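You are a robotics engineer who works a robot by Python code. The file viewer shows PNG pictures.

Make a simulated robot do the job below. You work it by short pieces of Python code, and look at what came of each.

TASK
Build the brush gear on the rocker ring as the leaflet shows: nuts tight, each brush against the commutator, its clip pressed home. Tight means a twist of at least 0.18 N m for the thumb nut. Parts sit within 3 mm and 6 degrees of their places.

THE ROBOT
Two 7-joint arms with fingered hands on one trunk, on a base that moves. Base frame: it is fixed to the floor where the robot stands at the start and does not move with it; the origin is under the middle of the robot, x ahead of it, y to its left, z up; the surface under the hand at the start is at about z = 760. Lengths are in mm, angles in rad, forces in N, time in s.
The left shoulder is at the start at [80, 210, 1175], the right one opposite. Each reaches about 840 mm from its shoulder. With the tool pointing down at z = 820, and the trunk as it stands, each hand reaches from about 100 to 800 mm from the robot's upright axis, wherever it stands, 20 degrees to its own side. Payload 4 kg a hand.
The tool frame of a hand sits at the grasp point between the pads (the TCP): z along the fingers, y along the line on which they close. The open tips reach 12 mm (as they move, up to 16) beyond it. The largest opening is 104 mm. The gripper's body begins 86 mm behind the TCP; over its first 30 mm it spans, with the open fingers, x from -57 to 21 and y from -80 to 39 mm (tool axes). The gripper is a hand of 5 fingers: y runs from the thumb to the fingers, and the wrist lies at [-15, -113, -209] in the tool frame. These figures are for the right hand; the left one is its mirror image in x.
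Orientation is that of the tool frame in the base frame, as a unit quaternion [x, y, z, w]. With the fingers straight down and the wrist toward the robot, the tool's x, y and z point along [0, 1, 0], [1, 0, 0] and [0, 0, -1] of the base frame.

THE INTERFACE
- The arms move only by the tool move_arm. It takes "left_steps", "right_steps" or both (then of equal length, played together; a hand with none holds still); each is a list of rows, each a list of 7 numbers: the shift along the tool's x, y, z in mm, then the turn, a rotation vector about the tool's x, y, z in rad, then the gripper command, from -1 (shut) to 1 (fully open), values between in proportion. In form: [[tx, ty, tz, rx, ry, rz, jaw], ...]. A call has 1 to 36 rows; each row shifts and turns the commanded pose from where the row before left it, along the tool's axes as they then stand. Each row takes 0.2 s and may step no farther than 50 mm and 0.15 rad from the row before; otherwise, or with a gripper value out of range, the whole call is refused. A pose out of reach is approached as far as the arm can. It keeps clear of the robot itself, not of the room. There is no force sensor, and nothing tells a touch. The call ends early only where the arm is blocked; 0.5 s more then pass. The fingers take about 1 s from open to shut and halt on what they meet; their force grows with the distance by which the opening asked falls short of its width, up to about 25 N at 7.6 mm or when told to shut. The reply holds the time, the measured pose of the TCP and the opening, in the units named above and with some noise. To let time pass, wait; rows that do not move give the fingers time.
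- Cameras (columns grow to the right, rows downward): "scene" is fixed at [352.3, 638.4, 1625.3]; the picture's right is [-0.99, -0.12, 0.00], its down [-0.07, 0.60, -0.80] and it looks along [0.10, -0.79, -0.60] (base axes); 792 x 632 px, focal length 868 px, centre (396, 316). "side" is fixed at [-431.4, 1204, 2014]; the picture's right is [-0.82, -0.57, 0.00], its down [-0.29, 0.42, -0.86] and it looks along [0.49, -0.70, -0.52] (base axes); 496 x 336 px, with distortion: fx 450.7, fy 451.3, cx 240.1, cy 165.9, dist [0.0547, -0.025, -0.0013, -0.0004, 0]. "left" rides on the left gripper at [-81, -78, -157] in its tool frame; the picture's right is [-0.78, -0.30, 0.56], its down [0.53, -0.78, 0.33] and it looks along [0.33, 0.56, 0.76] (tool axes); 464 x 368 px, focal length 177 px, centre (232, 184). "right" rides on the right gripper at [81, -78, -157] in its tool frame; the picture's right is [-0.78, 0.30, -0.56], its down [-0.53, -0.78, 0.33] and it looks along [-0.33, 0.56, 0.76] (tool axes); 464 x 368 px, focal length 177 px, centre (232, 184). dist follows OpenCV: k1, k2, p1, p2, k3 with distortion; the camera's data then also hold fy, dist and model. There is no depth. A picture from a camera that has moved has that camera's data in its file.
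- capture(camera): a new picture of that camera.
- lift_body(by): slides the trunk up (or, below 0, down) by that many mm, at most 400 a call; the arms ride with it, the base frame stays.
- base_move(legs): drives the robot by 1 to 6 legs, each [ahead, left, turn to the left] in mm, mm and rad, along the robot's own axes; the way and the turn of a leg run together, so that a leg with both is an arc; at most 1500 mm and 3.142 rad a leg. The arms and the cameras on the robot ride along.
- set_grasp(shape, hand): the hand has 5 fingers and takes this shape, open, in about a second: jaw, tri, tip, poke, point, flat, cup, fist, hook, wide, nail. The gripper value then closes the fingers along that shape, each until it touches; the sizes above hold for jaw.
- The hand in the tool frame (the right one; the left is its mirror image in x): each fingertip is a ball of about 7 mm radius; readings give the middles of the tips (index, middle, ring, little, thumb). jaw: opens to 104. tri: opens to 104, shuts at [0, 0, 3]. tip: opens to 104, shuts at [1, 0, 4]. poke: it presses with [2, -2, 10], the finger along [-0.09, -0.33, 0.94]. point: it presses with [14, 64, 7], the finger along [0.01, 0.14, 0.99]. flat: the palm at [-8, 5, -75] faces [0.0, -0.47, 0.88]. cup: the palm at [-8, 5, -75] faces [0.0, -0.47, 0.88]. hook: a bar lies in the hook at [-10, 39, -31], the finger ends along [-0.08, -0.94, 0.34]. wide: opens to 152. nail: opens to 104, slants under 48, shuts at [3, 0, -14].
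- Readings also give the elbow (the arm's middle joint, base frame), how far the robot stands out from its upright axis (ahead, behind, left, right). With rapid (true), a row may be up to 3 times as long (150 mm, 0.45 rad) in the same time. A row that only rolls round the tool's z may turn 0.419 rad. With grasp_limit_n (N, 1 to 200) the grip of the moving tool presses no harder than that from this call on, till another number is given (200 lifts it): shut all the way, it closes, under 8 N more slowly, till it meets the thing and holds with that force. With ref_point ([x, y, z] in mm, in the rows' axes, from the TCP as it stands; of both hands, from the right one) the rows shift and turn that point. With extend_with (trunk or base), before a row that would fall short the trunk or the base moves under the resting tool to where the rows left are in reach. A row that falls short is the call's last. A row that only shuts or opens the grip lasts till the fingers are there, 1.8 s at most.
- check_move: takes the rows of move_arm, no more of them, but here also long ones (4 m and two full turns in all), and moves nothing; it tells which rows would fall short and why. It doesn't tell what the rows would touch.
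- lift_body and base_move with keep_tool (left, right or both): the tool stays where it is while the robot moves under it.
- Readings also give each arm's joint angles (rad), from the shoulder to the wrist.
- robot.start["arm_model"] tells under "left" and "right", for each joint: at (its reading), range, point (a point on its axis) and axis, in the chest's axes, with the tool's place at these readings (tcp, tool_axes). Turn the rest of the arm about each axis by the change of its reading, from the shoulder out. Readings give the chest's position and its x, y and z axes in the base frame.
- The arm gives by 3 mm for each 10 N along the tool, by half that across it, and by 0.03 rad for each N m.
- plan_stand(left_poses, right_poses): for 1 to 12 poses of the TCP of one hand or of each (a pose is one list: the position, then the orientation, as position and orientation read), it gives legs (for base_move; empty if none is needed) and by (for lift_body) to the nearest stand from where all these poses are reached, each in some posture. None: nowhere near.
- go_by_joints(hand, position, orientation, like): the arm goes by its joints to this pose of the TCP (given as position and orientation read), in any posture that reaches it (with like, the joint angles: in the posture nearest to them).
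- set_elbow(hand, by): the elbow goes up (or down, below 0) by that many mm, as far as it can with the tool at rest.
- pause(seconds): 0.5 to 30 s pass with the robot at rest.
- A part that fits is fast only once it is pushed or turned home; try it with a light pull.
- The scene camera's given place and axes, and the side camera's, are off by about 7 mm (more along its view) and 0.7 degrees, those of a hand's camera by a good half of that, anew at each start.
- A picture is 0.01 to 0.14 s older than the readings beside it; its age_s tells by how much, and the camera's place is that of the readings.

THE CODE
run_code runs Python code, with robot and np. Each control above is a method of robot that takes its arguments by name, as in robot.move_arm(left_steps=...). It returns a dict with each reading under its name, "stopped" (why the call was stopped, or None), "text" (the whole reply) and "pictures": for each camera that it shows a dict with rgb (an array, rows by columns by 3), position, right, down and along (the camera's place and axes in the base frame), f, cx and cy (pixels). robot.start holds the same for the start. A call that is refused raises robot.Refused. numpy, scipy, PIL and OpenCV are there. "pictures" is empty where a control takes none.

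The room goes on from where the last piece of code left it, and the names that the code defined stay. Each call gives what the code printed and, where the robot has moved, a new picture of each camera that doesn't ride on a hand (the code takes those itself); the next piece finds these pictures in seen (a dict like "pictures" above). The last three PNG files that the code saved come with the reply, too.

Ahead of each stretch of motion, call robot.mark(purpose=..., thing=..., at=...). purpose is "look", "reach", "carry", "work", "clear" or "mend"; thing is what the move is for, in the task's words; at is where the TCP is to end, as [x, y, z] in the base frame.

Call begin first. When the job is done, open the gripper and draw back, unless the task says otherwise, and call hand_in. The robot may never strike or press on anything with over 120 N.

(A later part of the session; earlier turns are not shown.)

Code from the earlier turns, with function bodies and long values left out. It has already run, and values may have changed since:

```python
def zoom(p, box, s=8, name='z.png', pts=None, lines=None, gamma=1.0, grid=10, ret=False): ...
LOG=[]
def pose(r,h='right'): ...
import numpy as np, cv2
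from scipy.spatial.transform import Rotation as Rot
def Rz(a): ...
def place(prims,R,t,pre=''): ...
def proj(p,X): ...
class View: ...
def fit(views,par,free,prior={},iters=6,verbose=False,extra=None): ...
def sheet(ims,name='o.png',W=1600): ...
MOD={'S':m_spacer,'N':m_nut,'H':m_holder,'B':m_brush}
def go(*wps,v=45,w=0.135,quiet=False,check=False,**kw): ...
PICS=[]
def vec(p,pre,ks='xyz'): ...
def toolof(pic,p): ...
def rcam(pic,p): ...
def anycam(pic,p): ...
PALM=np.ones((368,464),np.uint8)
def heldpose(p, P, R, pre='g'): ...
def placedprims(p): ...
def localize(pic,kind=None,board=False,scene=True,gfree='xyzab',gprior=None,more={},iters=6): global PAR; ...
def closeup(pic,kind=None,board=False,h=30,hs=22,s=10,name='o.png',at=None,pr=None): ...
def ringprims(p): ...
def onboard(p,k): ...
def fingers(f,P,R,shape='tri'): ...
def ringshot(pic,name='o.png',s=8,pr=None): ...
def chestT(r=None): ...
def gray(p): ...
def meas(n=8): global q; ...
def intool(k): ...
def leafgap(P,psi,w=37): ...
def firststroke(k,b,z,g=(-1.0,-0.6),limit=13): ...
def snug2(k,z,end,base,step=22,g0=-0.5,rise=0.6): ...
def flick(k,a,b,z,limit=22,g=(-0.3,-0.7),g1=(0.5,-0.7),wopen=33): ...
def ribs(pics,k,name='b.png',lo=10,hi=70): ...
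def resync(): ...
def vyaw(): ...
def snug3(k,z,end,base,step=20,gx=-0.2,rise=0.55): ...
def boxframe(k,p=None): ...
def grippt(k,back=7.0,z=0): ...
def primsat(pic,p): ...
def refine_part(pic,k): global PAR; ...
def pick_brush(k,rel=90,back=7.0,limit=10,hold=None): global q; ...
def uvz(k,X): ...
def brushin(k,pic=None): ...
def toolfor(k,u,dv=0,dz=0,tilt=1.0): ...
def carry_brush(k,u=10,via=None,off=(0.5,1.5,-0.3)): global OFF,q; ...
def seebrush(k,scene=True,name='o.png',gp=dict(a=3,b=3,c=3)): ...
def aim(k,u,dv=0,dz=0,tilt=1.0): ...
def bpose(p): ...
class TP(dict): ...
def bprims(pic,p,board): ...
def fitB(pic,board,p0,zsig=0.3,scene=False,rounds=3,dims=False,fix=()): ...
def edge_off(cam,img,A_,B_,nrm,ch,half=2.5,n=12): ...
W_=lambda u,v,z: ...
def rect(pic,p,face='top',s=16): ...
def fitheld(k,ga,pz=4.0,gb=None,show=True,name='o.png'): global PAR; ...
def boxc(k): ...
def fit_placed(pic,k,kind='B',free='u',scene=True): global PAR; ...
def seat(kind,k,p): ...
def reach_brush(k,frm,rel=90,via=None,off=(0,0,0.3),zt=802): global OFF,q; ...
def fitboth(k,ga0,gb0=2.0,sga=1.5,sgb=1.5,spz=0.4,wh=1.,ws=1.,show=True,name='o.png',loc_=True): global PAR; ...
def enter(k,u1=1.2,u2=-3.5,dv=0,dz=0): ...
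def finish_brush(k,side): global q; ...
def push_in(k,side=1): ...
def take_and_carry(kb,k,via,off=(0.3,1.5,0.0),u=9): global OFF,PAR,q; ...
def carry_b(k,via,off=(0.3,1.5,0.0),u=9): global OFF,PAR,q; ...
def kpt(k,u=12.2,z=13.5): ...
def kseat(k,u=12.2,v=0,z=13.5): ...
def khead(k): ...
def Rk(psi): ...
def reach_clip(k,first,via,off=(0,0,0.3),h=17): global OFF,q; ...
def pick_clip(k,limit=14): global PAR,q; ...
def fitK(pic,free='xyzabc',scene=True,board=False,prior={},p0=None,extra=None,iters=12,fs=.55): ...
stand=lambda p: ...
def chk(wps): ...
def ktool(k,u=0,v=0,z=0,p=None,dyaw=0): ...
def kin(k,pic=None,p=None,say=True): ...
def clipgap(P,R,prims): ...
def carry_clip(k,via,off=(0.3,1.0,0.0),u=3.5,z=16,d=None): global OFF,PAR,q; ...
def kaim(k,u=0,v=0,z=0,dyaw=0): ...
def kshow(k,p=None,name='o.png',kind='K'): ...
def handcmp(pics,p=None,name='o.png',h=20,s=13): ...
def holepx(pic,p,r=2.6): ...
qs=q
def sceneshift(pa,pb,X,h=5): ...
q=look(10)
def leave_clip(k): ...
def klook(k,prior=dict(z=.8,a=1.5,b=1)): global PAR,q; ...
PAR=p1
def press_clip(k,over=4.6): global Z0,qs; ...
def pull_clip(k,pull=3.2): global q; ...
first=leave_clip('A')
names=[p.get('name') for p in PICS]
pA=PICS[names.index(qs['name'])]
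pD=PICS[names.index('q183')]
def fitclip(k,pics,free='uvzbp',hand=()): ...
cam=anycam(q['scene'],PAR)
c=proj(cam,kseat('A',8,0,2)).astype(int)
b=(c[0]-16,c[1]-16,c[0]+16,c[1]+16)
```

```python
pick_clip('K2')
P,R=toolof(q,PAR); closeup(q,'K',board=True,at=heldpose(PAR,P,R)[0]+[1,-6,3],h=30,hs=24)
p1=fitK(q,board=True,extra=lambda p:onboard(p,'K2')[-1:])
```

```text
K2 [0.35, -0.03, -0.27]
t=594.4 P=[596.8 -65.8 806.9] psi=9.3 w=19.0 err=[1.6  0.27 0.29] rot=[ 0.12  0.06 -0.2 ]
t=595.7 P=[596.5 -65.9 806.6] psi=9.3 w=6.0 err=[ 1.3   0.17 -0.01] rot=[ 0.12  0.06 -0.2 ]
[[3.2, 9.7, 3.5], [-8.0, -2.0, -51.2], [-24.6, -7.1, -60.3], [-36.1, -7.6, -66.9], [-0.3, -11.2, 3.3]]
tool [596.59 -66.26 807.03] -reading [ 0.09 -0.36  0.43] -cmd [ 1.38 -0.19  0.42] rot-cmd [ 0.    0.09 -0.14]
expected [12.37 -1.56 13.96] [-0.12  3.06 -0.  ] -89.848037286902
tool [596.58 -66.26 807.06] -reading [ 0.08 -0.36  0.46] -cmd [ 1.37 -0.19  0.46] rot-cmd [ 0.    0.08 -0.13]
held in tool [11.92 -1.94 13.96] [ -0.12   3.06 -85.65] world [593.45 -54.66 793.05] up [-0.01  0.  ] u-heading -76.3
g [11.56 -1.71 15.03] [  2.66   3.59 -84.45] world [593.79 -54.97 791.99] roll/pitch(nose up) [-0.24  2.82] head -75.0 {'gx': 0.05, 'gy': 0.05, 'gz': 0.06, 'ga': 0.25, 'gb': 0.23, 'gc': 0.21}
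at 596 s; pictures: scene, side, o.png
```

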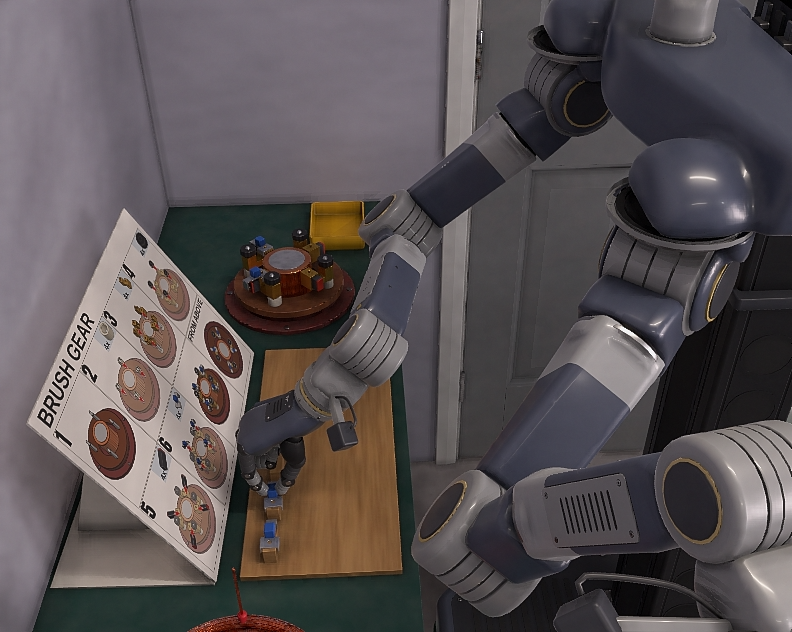

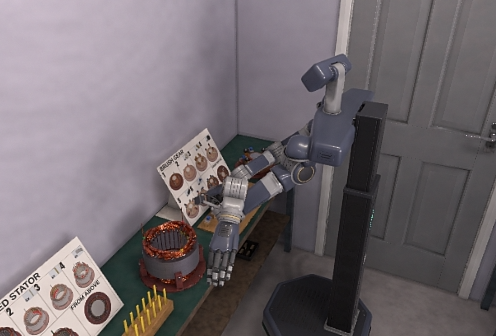

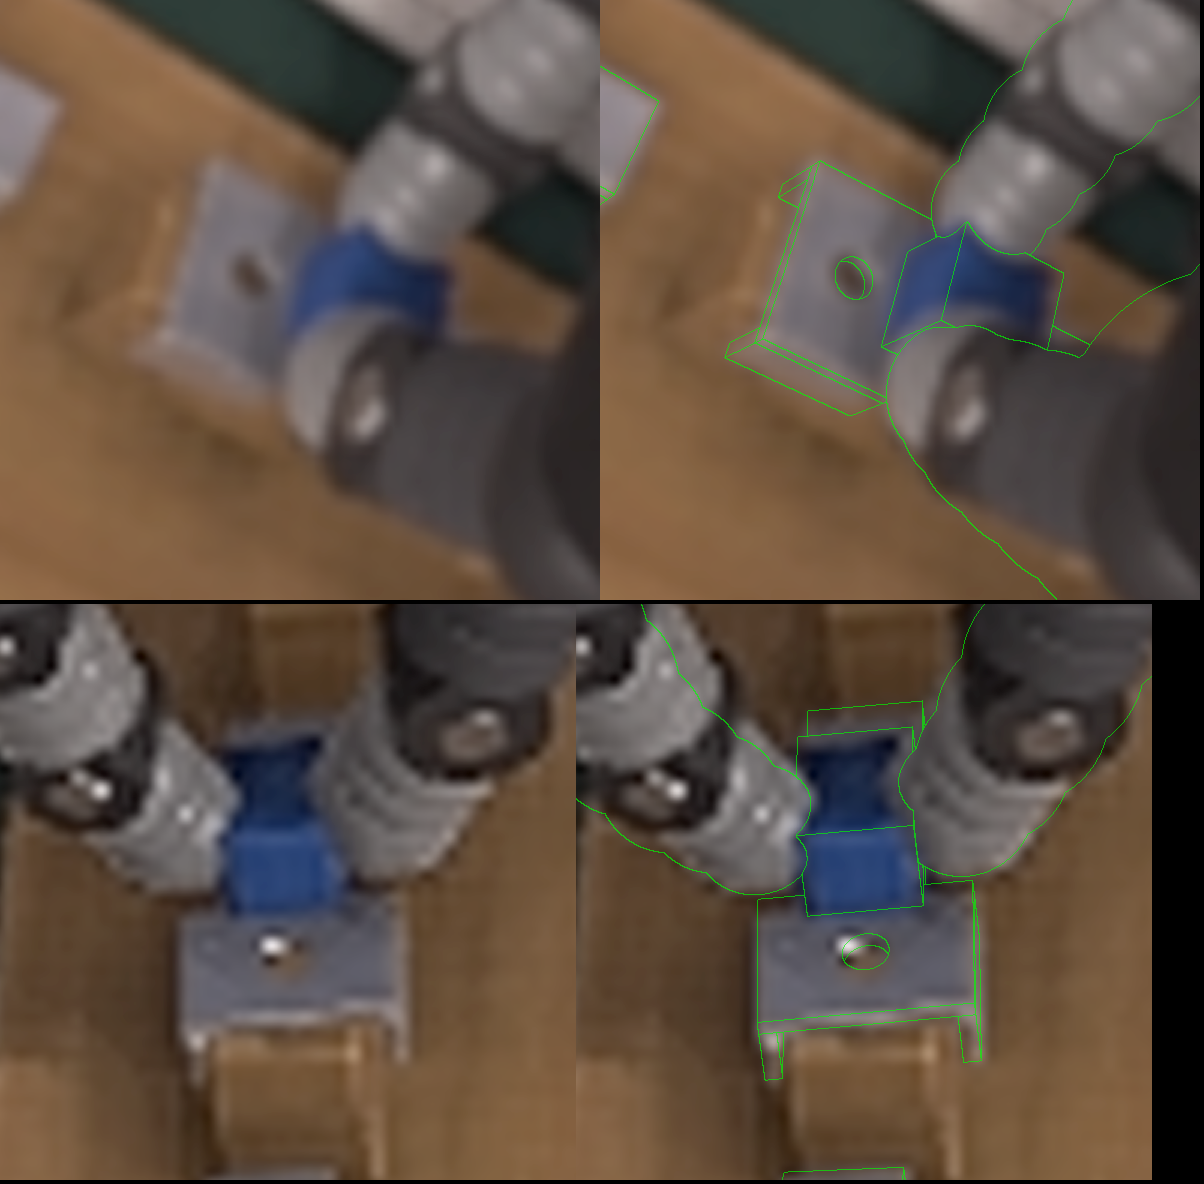

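```python
PAR.update(gx=12.3,gy=-0.7,gz=13.9,ga=3.0,gb=2.8,gc=-89.)
carry_clip('B',(620,-330,892),off=(0.5,0.8,-0.3),u=3.3,z=11.5)
localize(q,'K',gfree=''); kin('B'); p2=fitK(q,'xyc',scene=False); kin('B',p=p2); p1=fitK(q,'xyzabc',prior=dict(z=.8,a=1.5,b=1),p0=p2); kin('B',p=p1); kshow('B',p1)
```

```text
20 clip gap [19. 30. 60. 72. 77. 82. 87. 91. 96. 99. 75. 51. 32. 19. 18. 31. 24. 16.  8.  4.] leaflet 50.9
t=600.2 P=[ 640.3 -586.2  862.1] psi=-37.1 w=5.9 err=[-0.57 -0.46  2.4 ] rot=[0.03 0.07 0.1 ]
[[2.1, 10.4, 4.0], [-8.1, -2.6, -59.6], [-25.4, -5.0, -65.7], [-36.2, -6.1, -71.7], [2.9, -11.3, 3.3]] [1.407, 0.677, -1.408, 1.932, 0.101, -1.614, 0.935] 5.9
tool [ 641.3  -585.45  860.42] -reading [ 1.    0.75 -1.68] -cmd [0.43 0.28 0.72] rot-cmd [-0.13  0.23  0.1 ]
held in tool [12.3 -0.7 13.9] [  3.    2.8 -89. ] world [ 648.21 -576.27  845.83] up [0.23 0.13] u-heading -126.1
hole [ 3.81  0.2  12.47] roll(+v up), nose-up, yaw [-0.11 -0.24  0.1 ] ball [31.87  0.23 -0.41]
g [11.49  1.07 13.9 ] [  3.     2.8  -96.29] world [ 649.14 -577.98  845.96] roll/pitch(nose up) [-0.08 -0.25] head -133.4 {'gx': 0.07, 'gy': 0.08, 'gc': 0.42}
hole [ 4.65  1.96 12.6 ] roll(+v up), nose-up, yaw [-0.08 -0.25 -7.19] ball [32.49 -1.57 -0.28]
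g [11.29  1.32 13.88] [  2.64   2.66 -99.57] world [ 649.21 -578.28  846.  ] roll/pitch(nose up) [ 0.13 -0.58] head -136.7 {'gx': 0.06, 'gy': 0.07, 'gz': 0.09, 'ga': 0.29, 'gb': 0.26, 'gc': 0.27}
hole [ 4.85  2.2  12.65] roll(+v up), nose-up, yaw [  0.13  -0.58 -10.47] ball [32.52 -2.88 -0.07]
at 600 s; pictures: scene, side, o.png
```

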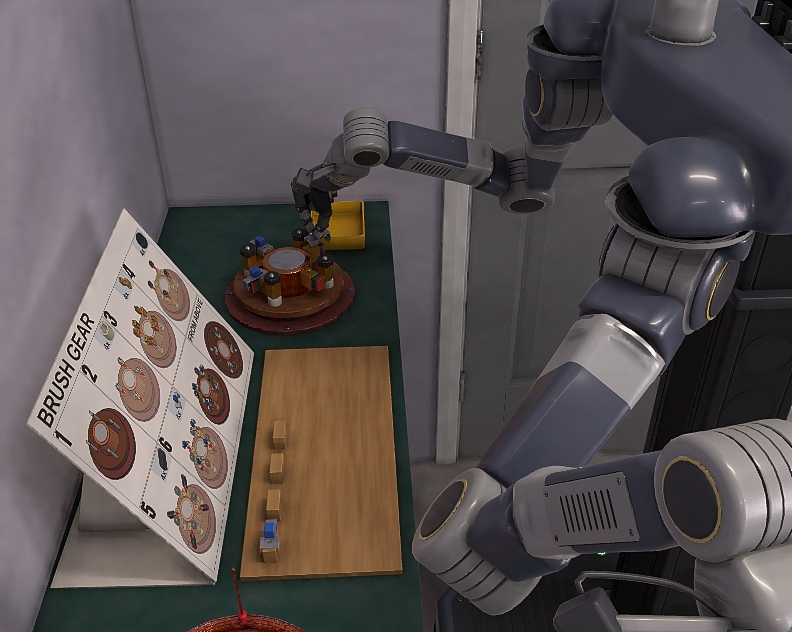

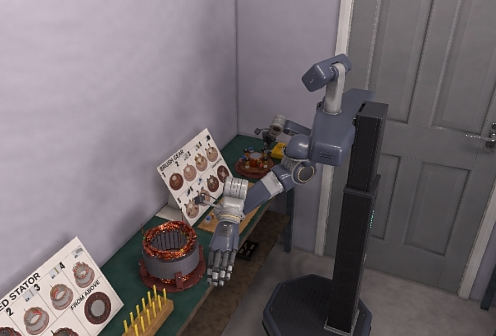

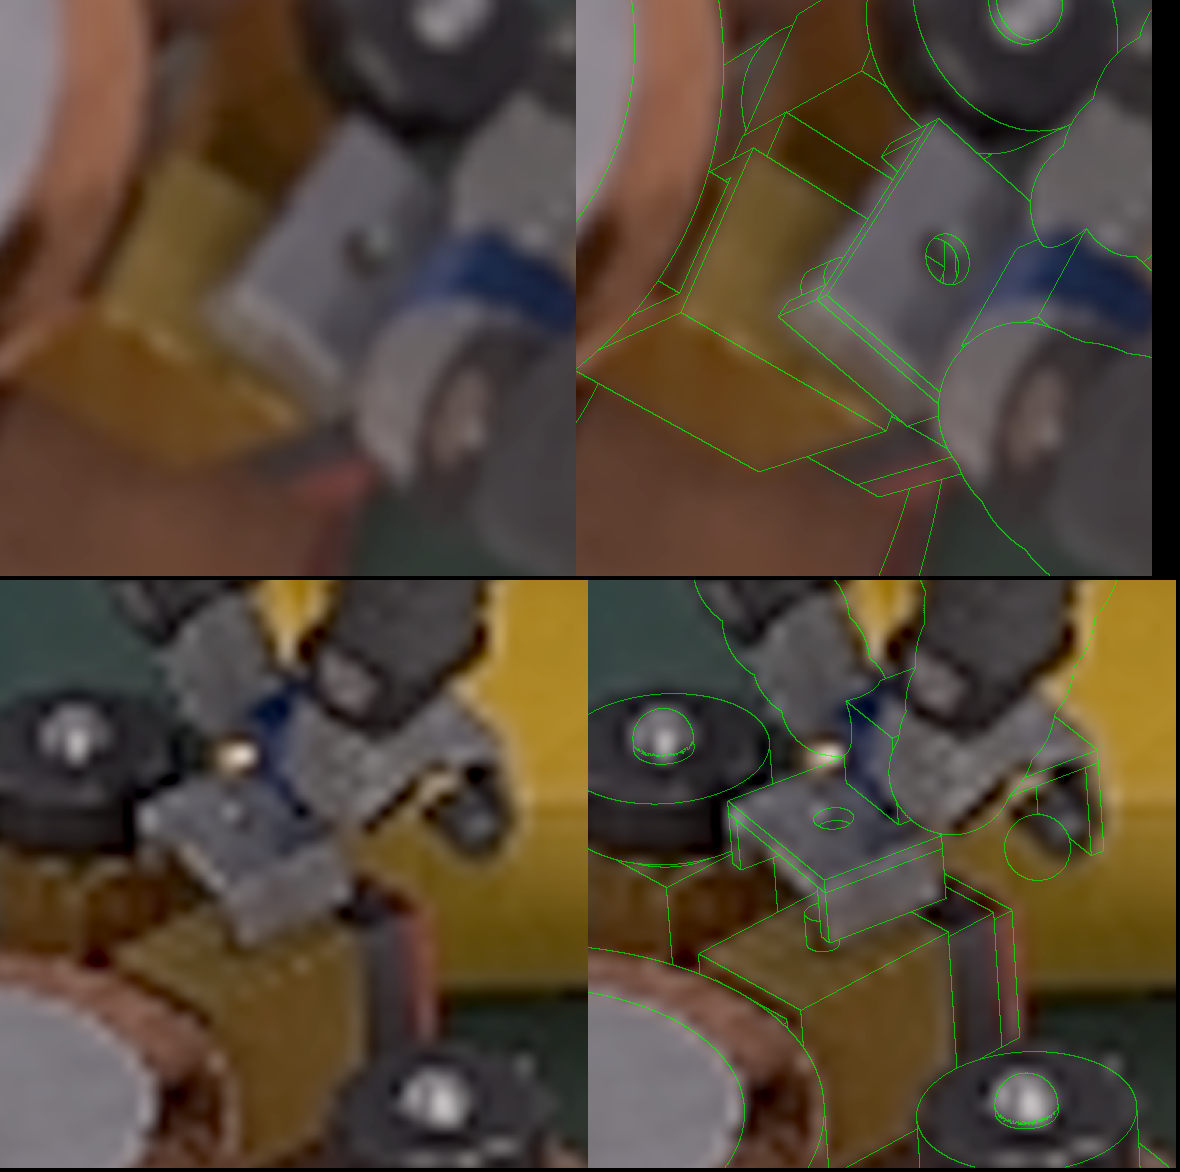

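```python
PAR=fitK(q,'xyzabc',prior=dict(z=.8,a=1.5,b=1),p0=p1); kin('B')
Pa,Rn=kaim('B',3.0,0.2,11.0,dyaw=-1); Pm,_=kaim('B',2.0,0.0,8.3,dyaw=-1); go((Pa,Rn,None,3),(Pm,Rn,None,2.7),w=0.08,check=True)
klook('B')
```

```text
g [11.36  1.27 13.83] [  2.32   2.53 -99.93] world [ 649.22 -578.19  846.04] roll/pitch(nose up) [ 0.32 -0.88] head -137.1 {'gx': 0.07, 'gy': 0.07, 'gz': 0.1, 'ga': 0.27, 'gb': 0.25, 'gc': 0.28}
hole [ 4.78  2.15 12.69] roll(+v up), nose-up, yaw [  0.32  -0.88 -10.84] ball [32.48 -3.08  0.12]
t=602.1 P=[ 642.5 -586.4  855.5] psi=-27.4 w=6.5 err=[ 0.44 -2.71  0.35] rot=[ 0.1  -0.15 -0.01]
[[2.1, 10.4, 4.0], [1.3, -11.2, 3.1]]
tool [ 642.98 -584.65  855.33] -reading [ 0.48  1.75 -0.17] -cmd [ 0.92 -0.96  0.18] rot-cmd [ 0.08 -0.02 -0.02]
held in tool [11.36  1.27 13.83] [  2.32   2.53 -99.93] world [ 649.68 -575.88  841.18] up [-0.22 -0.25] u-heading -127.4
hole [2.63 1.15 7.83] roll(+v up), nose-up, yaw [ 0.03  0.33 -1.13] ball [30.55  0.61 -5.34]
g [10.2  -0.29 13.83] [  2.32   2.53 -93.12] world [ 647.76 -576.2   841.15] roll/pitch(nose up) [0.07 0.32] head -120.5 {'gx': 0.06, 'gy': 0.05, 'gc': 0.39}
hole [ 4.03 -0.21  7.79] roll(+v up), nose-up, yaw [0.07 0.32 5.68] ball [31.81  2.57 -5.36]
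g [10.39 -0.5  13.61] [  2.35   2.82 -93.03] world [ 647.65 -575.92  841.36] roll/pitch(nose up) [-0.22  0.34] head -120.5 {'gx': 0.08, 'gy': 0.08, 'gz': 0.13, 'ga': 0.28, 'gb': 0.23, 'gc': 0.22}
hole [ 3.86 -0.46  8.  ] roll(+v up), nose-up, yaw [-0.22  0.34  5.76] ball [31.65  2.29 -5.17]
at 602 s; pictures: scene, side, o.png
```

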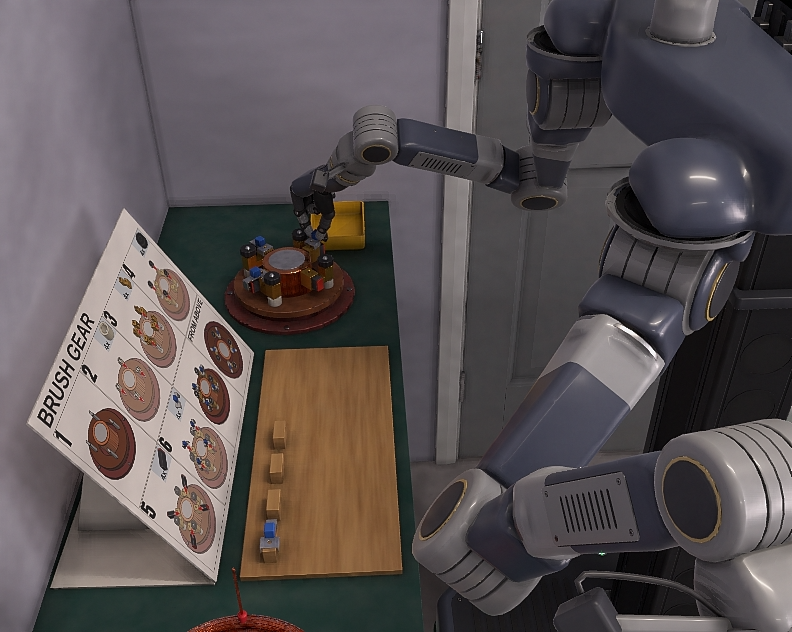

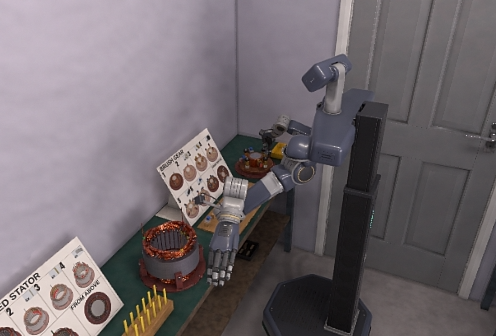

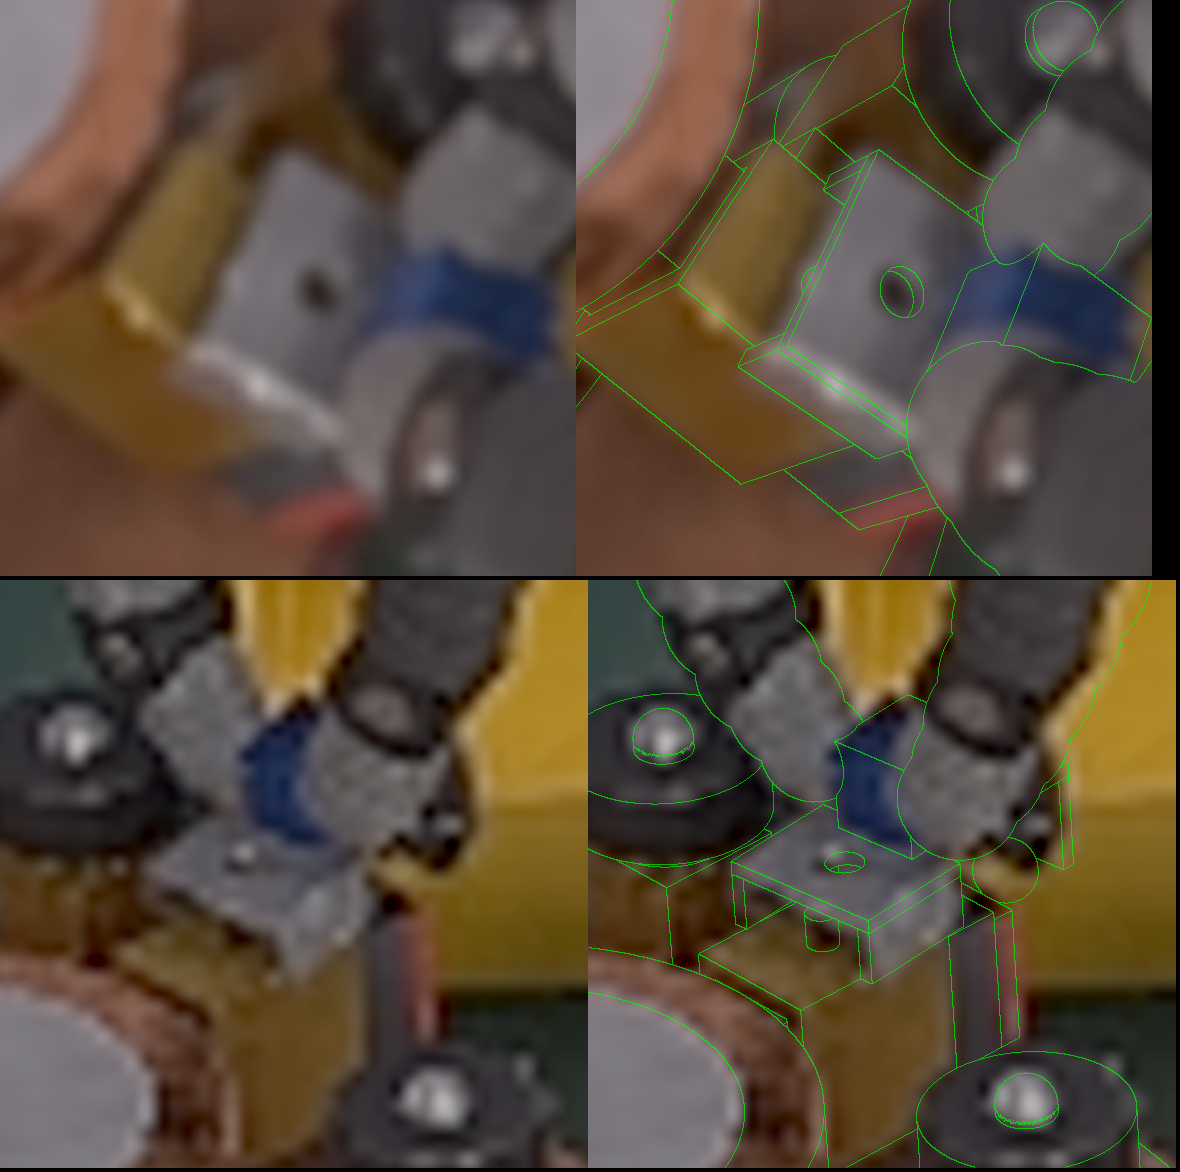

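```python
PAR.update(k_pz=9.5,k_pu=29.3,k_pr=3.8)
Pa,Rn=kaim('B',2.4,0.0,7.9); Pm,_=kaim('B',1.2,0.0,5.9); go((Pa,Rn,None,3),(Pm,Rn,None,2.4),w=0.1,check=True)
klook('B')
```

```text
t=602.7 P=[ 643.9 -581.3  852.5] psi=-32.9 w=6.6 err=[ 0.74 -0.09 -0.61] rot=[-0.11 -0.3   0.2 ]
[[2.1, 10.4, 4.0], [1.3, -11.2, 3.1]]
tool [ 643.29 -581.36  852.41] -reading [-0.61 -0.06 -0.09] -cmd [ 0.14 -0.15 -0.7 ] rot-cmd [-0.21 -0.15  0.17]
held in tool [10.39 -0.5  13.61] [  2.35   2.82 -93.03] world [ 648.82 -573.29  838.35] up [-0.12  0.29] u-heading -126.0
hole [ 1.05 -1.07  4.99] roll(+v up), nose-up, yaw [ 0.27 -0.16  0.19] ball [30.38 -0.93 -4.42]
g [10.39 -0.1  13.61] [  2.35   2.82 -93.55] world [ 649.16 -573.5   838.37] roll/pitch(nose up) [ 0.27 -0.16] head -126.5 {'gx': 0.06, 'gy': 0.06, 'gc': 0.39}
hole [ 1.03 -0.67  5.01] roll(+v up), nose-up, yaw [ 0.27 -0.16 -0.32] ball [30.35 -0.79 -4.4 ]
g [10.61 -0.03 13.39] [  2.     2.94 -93.45] world [ 649.33 -573.34  838.58] roll/pitch(nose up) [ 0.17 -0.51] head -126.5 {'gx': 0.08, 'gy': 0.08, 'gz': 0.13, 'ga': 0.25, 'gb': 0.25, 'gc': 0.27}
hole [ 0.79 -0.63  5.23] roll(+v up), nose-up, yaw [ 0.17 -0.51 -0.24] ball [30.18 -0.72 -4.01]
at 603 s; pictures: scene, side, o.png
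```

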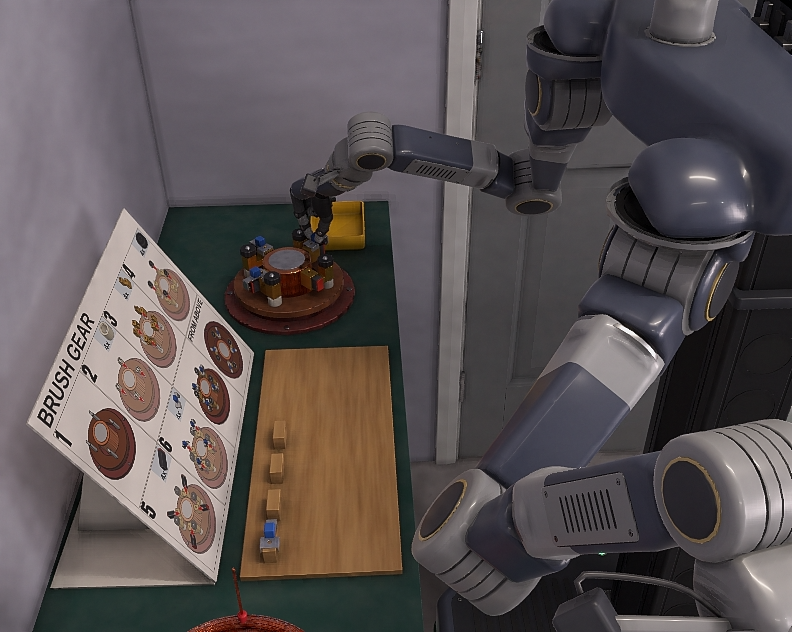

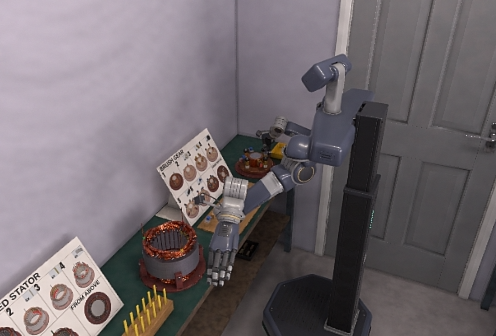

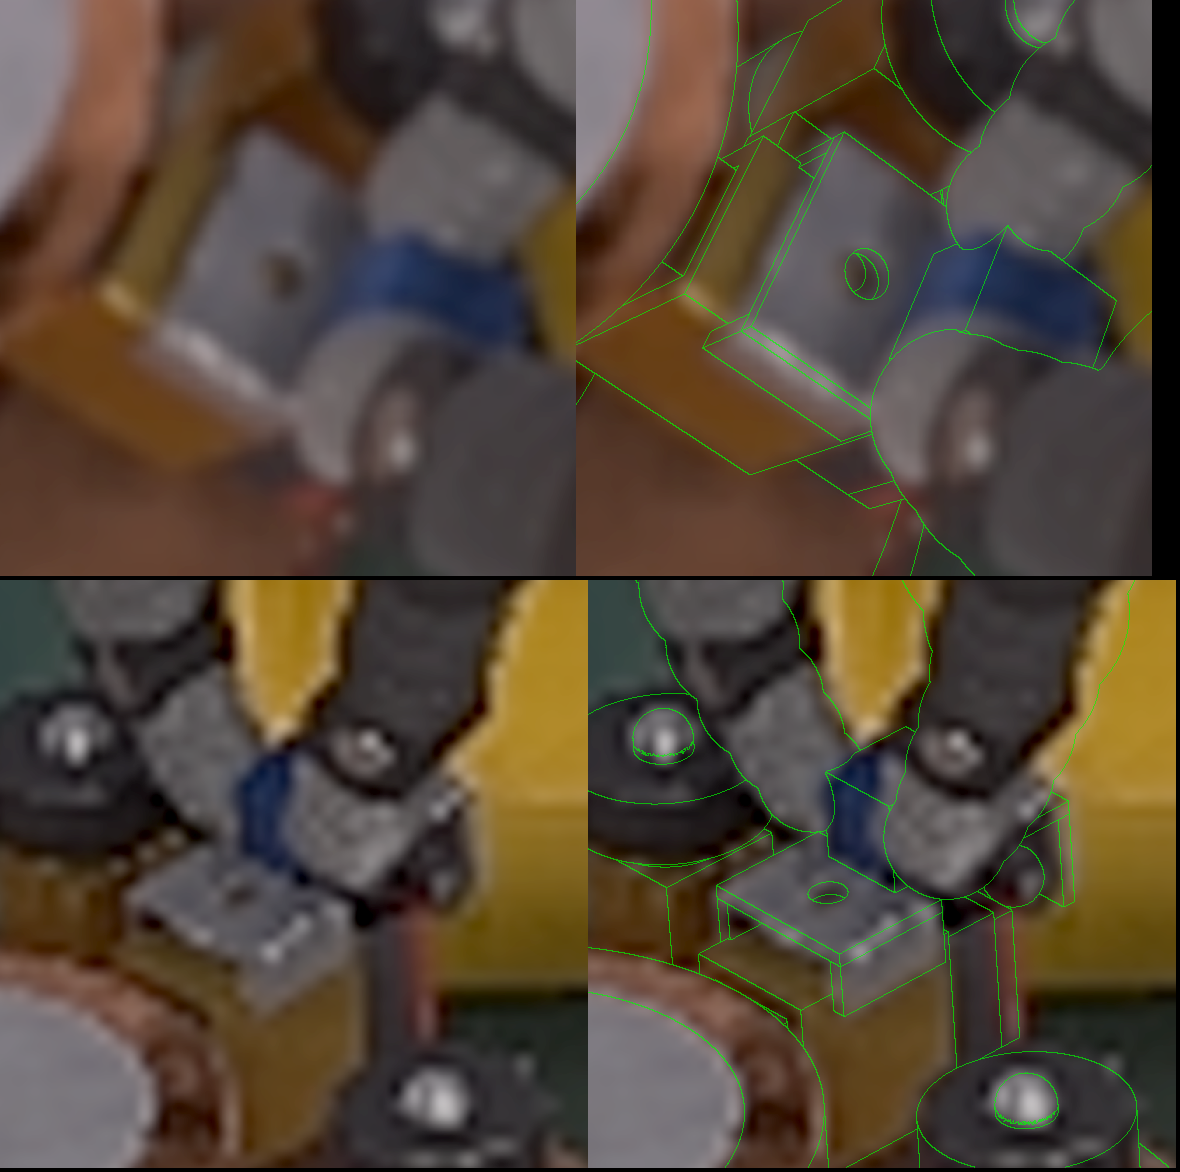

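```python
Pa,Rn=kaim('B',0.1,0.0,4.7); Pm,_=kaim('B',0.0,0.0,2.8); go((Pa,Rn,None,1.2),(Pm,Rn,None,2),w=0.04,check=True)
klook('B')
```

```text
t=603.4 P=[ 644.8 -580.3  850.3] psi=-32.9 w=6.6 err=[ 0.68  0.78 -0.29] rot=[-0.07  0.04 -0.04]
[[2.1, 10.4, 4.0], [2.0, -10.6, 3.6]]
tool [ 644.12 -580.81  849.76] -reading [-0.68 -0.51 -0.54] -cmd [-0.    0.28 -0.83] rot-cmd [-0.24  0.26  0.02]
held in tool [10.61 -0.03 13.39] [  2.     2.94 -93.45] world [ 650.09 -572.67  835.97] up [0.41 0.03] u-heading -126.4
hole [-0.2  -0.41  2.62] roll(+v up), nose-up, yaw [-0.31 -0.27 -0.15] ball [29.15 -0.54 -6.75]
g [10.58 -0.4  13.39] [  2.     2.94 -93.13] world [ 649.77 -572.49  835.96] roll/pitch(nose up) [-0.31 -0.27] head -126.1 {'gx': 0.08, 'gy': 0.07, 'gc': 0.45}
hole [-0.15 -0.77  2.6 ] roll(+v up), nose-up, yaw [-0.31 -0.27  0.17] ball [29.2  -0.74 -6.76]
g [10.2  -0.33 13.7 ] [  0.72   3.05 -93.44] world [ 649.62 -572.87  835.67] roll/pitch(nose up) [-0.34 -1.56] head -126.4 {'gx': 0.09, 'gy': 0.09, 'gz': 0.14, 'ga': 0.29, 'gb': 0.26, 'gc': 0.26}
hole [ 0.24 -0.67  2.31] roll(+v up), nose-up, yaw [-0.34 -1.56 -0.17] ball [29.79 -0.81 -6.39]
at 603 s; pictures: scene, side, o.png
```

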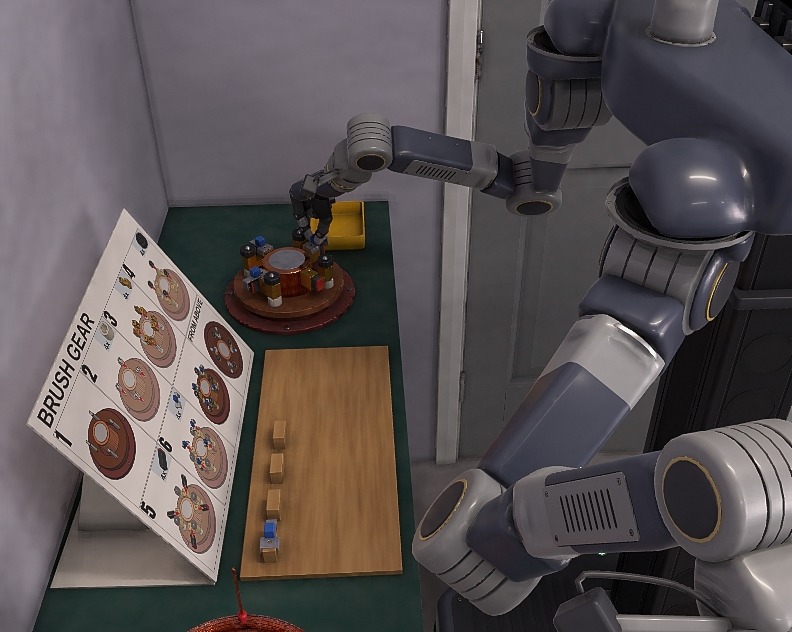

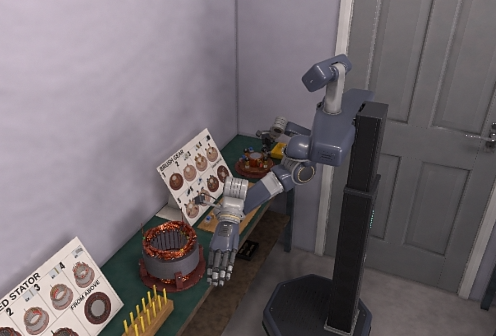

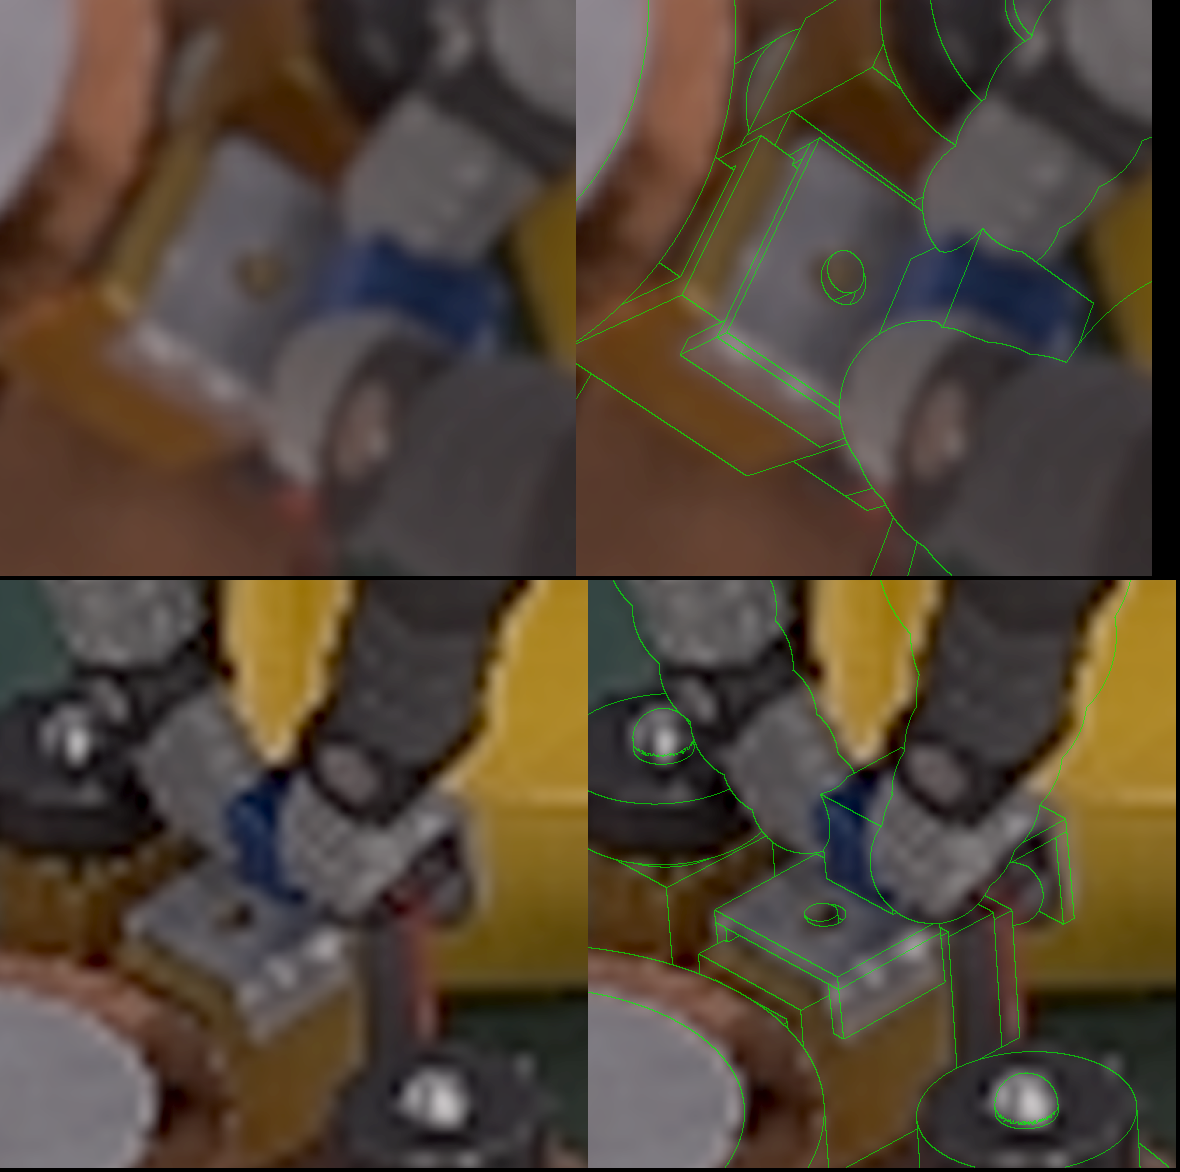

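```python
press_clip('B',4.8)
```

```text
t=604.5 P=[ 644.1 -583.3  845.4] psi=-33.0 w=7.4 err=[-0.45 -1.95  1.92] rot=[-0.22 -0.17 -0.09]
[[2.1, 10.4, 4.0], [1.0, -11.3, 3.0]]
tool [ 643.97 -582.22  845.78] -reading [-0.13  1.08  0.38] -cmd [-0.58 -0.87  2.3 ] rot-cmd [-0.26 -0.02 -0.02]
held in tool [10.2  -0.33 13.7 ] [  0.72   3.05 -93.44] world [ 649.54 -574.29  831.72] up [0.93 1.07] u-heading -126.4
hole [ 1.44  0.11 -1.64] roll(+v up), nose-up, yaw [-0.11 -1.41 -0.21] ball [ 30.96  -0.02 -10.42]
g [11.76  1.02 13.7 ] [  0.72   3.05 -94.36] world [ 651.52 -573.72  831.73] roll/pitch(nose up) [-0.09 -1.41] head -127.4 {'gx': 0.13, 'gy': 0.06, 'gc': 0.62}
hole [-0.2   1.36 -1.63] roll(+v up), nose-up, yaw [-0.09 -1.41 -1.13] ball [ 29.32   0.76 -10.41]
g [11.76  0.64 13.05] [  0.89   3.24 -94.19] world [ 651.2  -573.47  832.36] roll/pitch(nose up) [-0.29 -1.25] head -127.2 {'gx': 0.09, 'gy': 0.1, 'gz': 0.14, 'ga': 0.36, 'gb': 0.3, 'gc': 0.37}
hole [-0.21  0.95 -1.  ] roll(+v up), nose-up, yaw [-0.29 -1.25 -0.96] ball [29.29  0.41 -9.86]
press about 10 N
at 604 s; pictures: scene, side, o.png
```

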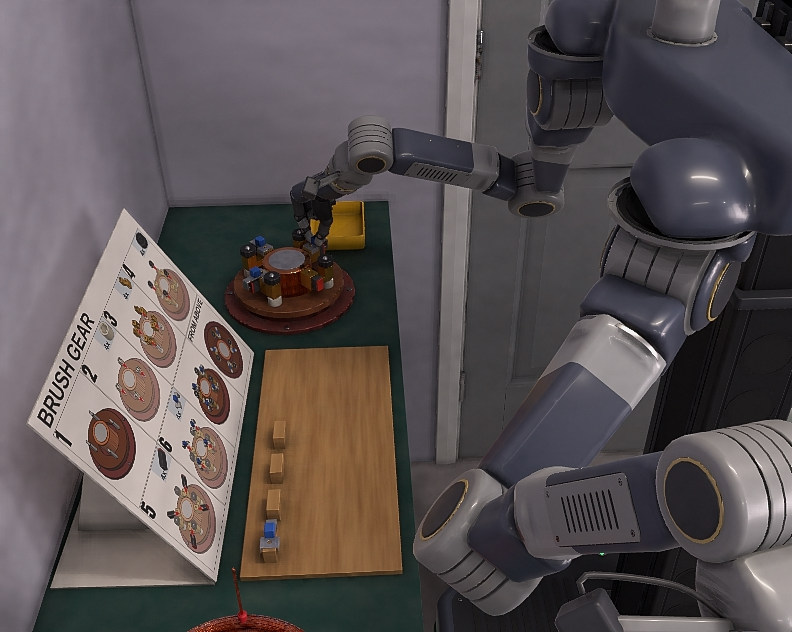

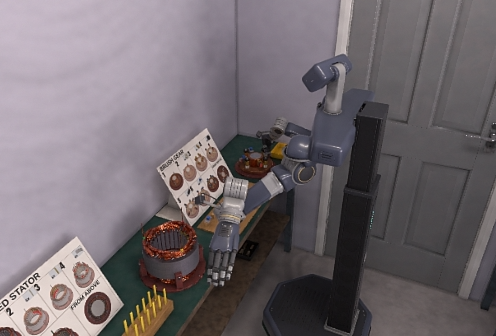

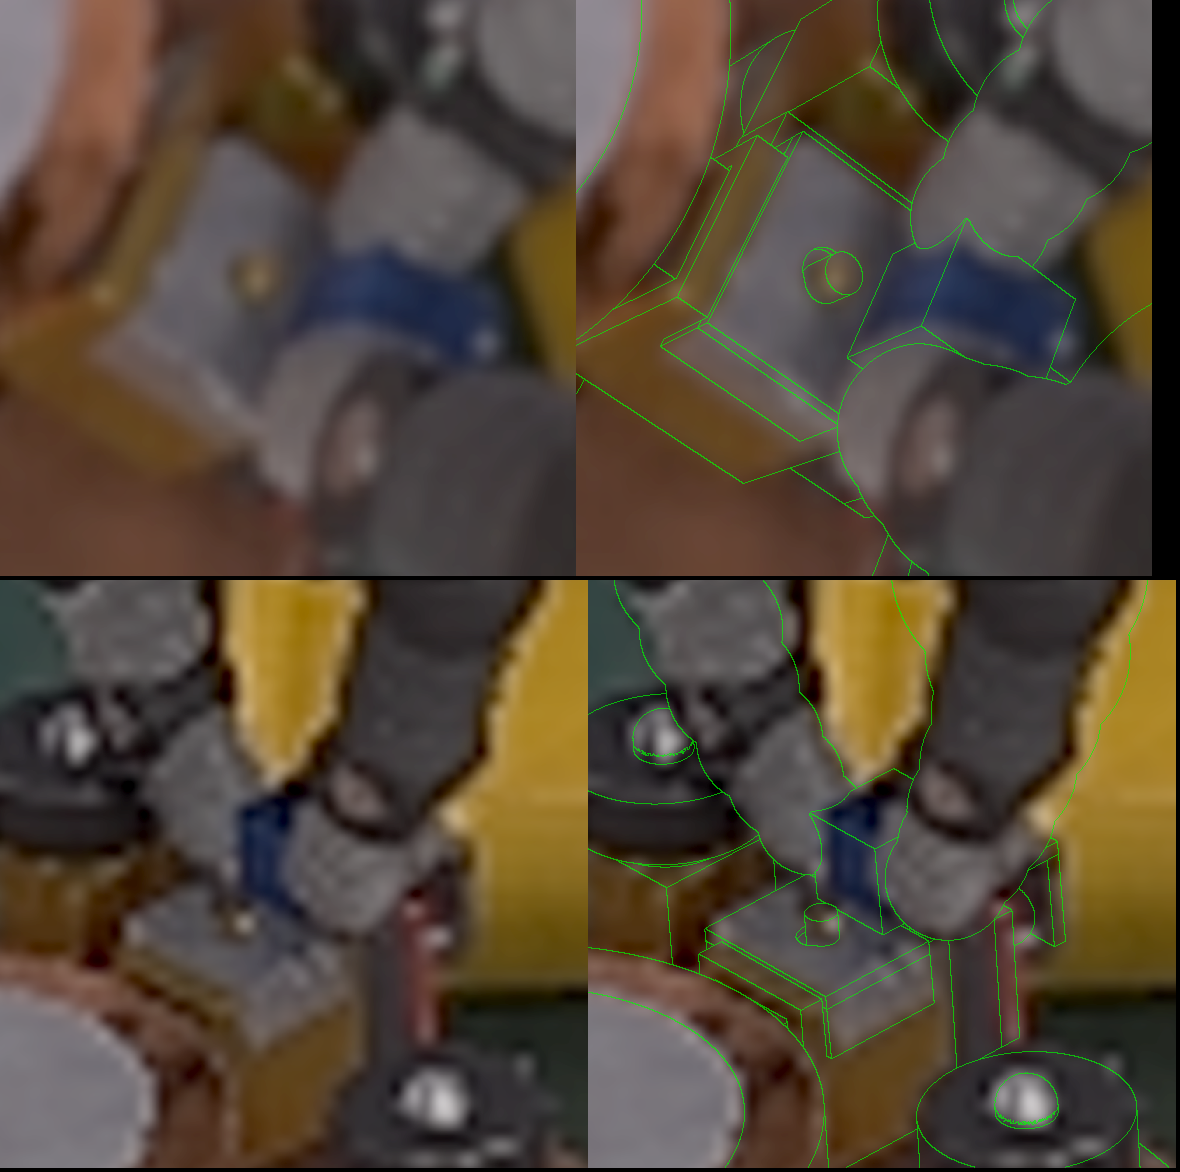

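```python
j0=np.array(LOG[-1]['right_joint angles']); pull_clip('B',4.3); print(np.array(LOG[-1]['right_joint angles'])-j0)
cam=anycam(q['scene'],PAR); c=proj(cam,kseat('B',8,0,2)).astype(int); b=(c[0]-16,c[1]-16,c[0]+16,c[1]+16)
sheet([zoom(p_['scene'],b,15,gamma=.7,ret=True) for p_ in (PICS[-3],qs,q)],'r.png')
```

```text
t=605.4 P=[ 643.7 -582.9  847.7] psi=-33.0 w=7.2 err=[-0.85 -1.55 -3.22] rot=[-0.12  0.14 -0.09]
[[2.1, 10.4, 4.0], [1.0, -11.3, 3.0]]
tool [ 643.87 -582.1   847.51] -reading [ 0.17  0.8  -0.19] -cmd [-0.68 -0.75 -3.41] rot-cmd [-0.23  0.31 -0.07]
held in tool [11.76  0.64 13.05] [  0.89   3.24 -94.19] world [ 651.03 -573.35  834.05] up [1.31 0.79] u-heading -127.2
hand rose 1.73, pull about 8.6 N
(array([-0.03, -0.02]), array([-0.04, -0.5 ]))
(array([-0.31, -0.69]), array([-0.03, -0.5 ]))
(array([ 0.05, -0.4 ]), array([-0.03, -0.51]))
g [11.12  0.43 14.13] [  1.23   3.25 -94.41] world [ 650.52 -573.83  832.99] roll/pitch(nose up) [-0.6  -1.09] head -127.4 {'gx': 0.06, 'gy': 0.08, 'gz': 0.09, 'ga': 0.33, 'gb': 0.29, 'gc': 0.29}
hole [ 0.49  0.62 -0.37] roll(+v up), nose-up, yaw [-0.6  -1.09 -1.21] ball [29.96 -0.1  -9.31]
[-0.01  0.    0.01  0.01  0.01 -0.02 -0.  ]
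at 605 s; pictures: scene, side, o.png, r.png
```

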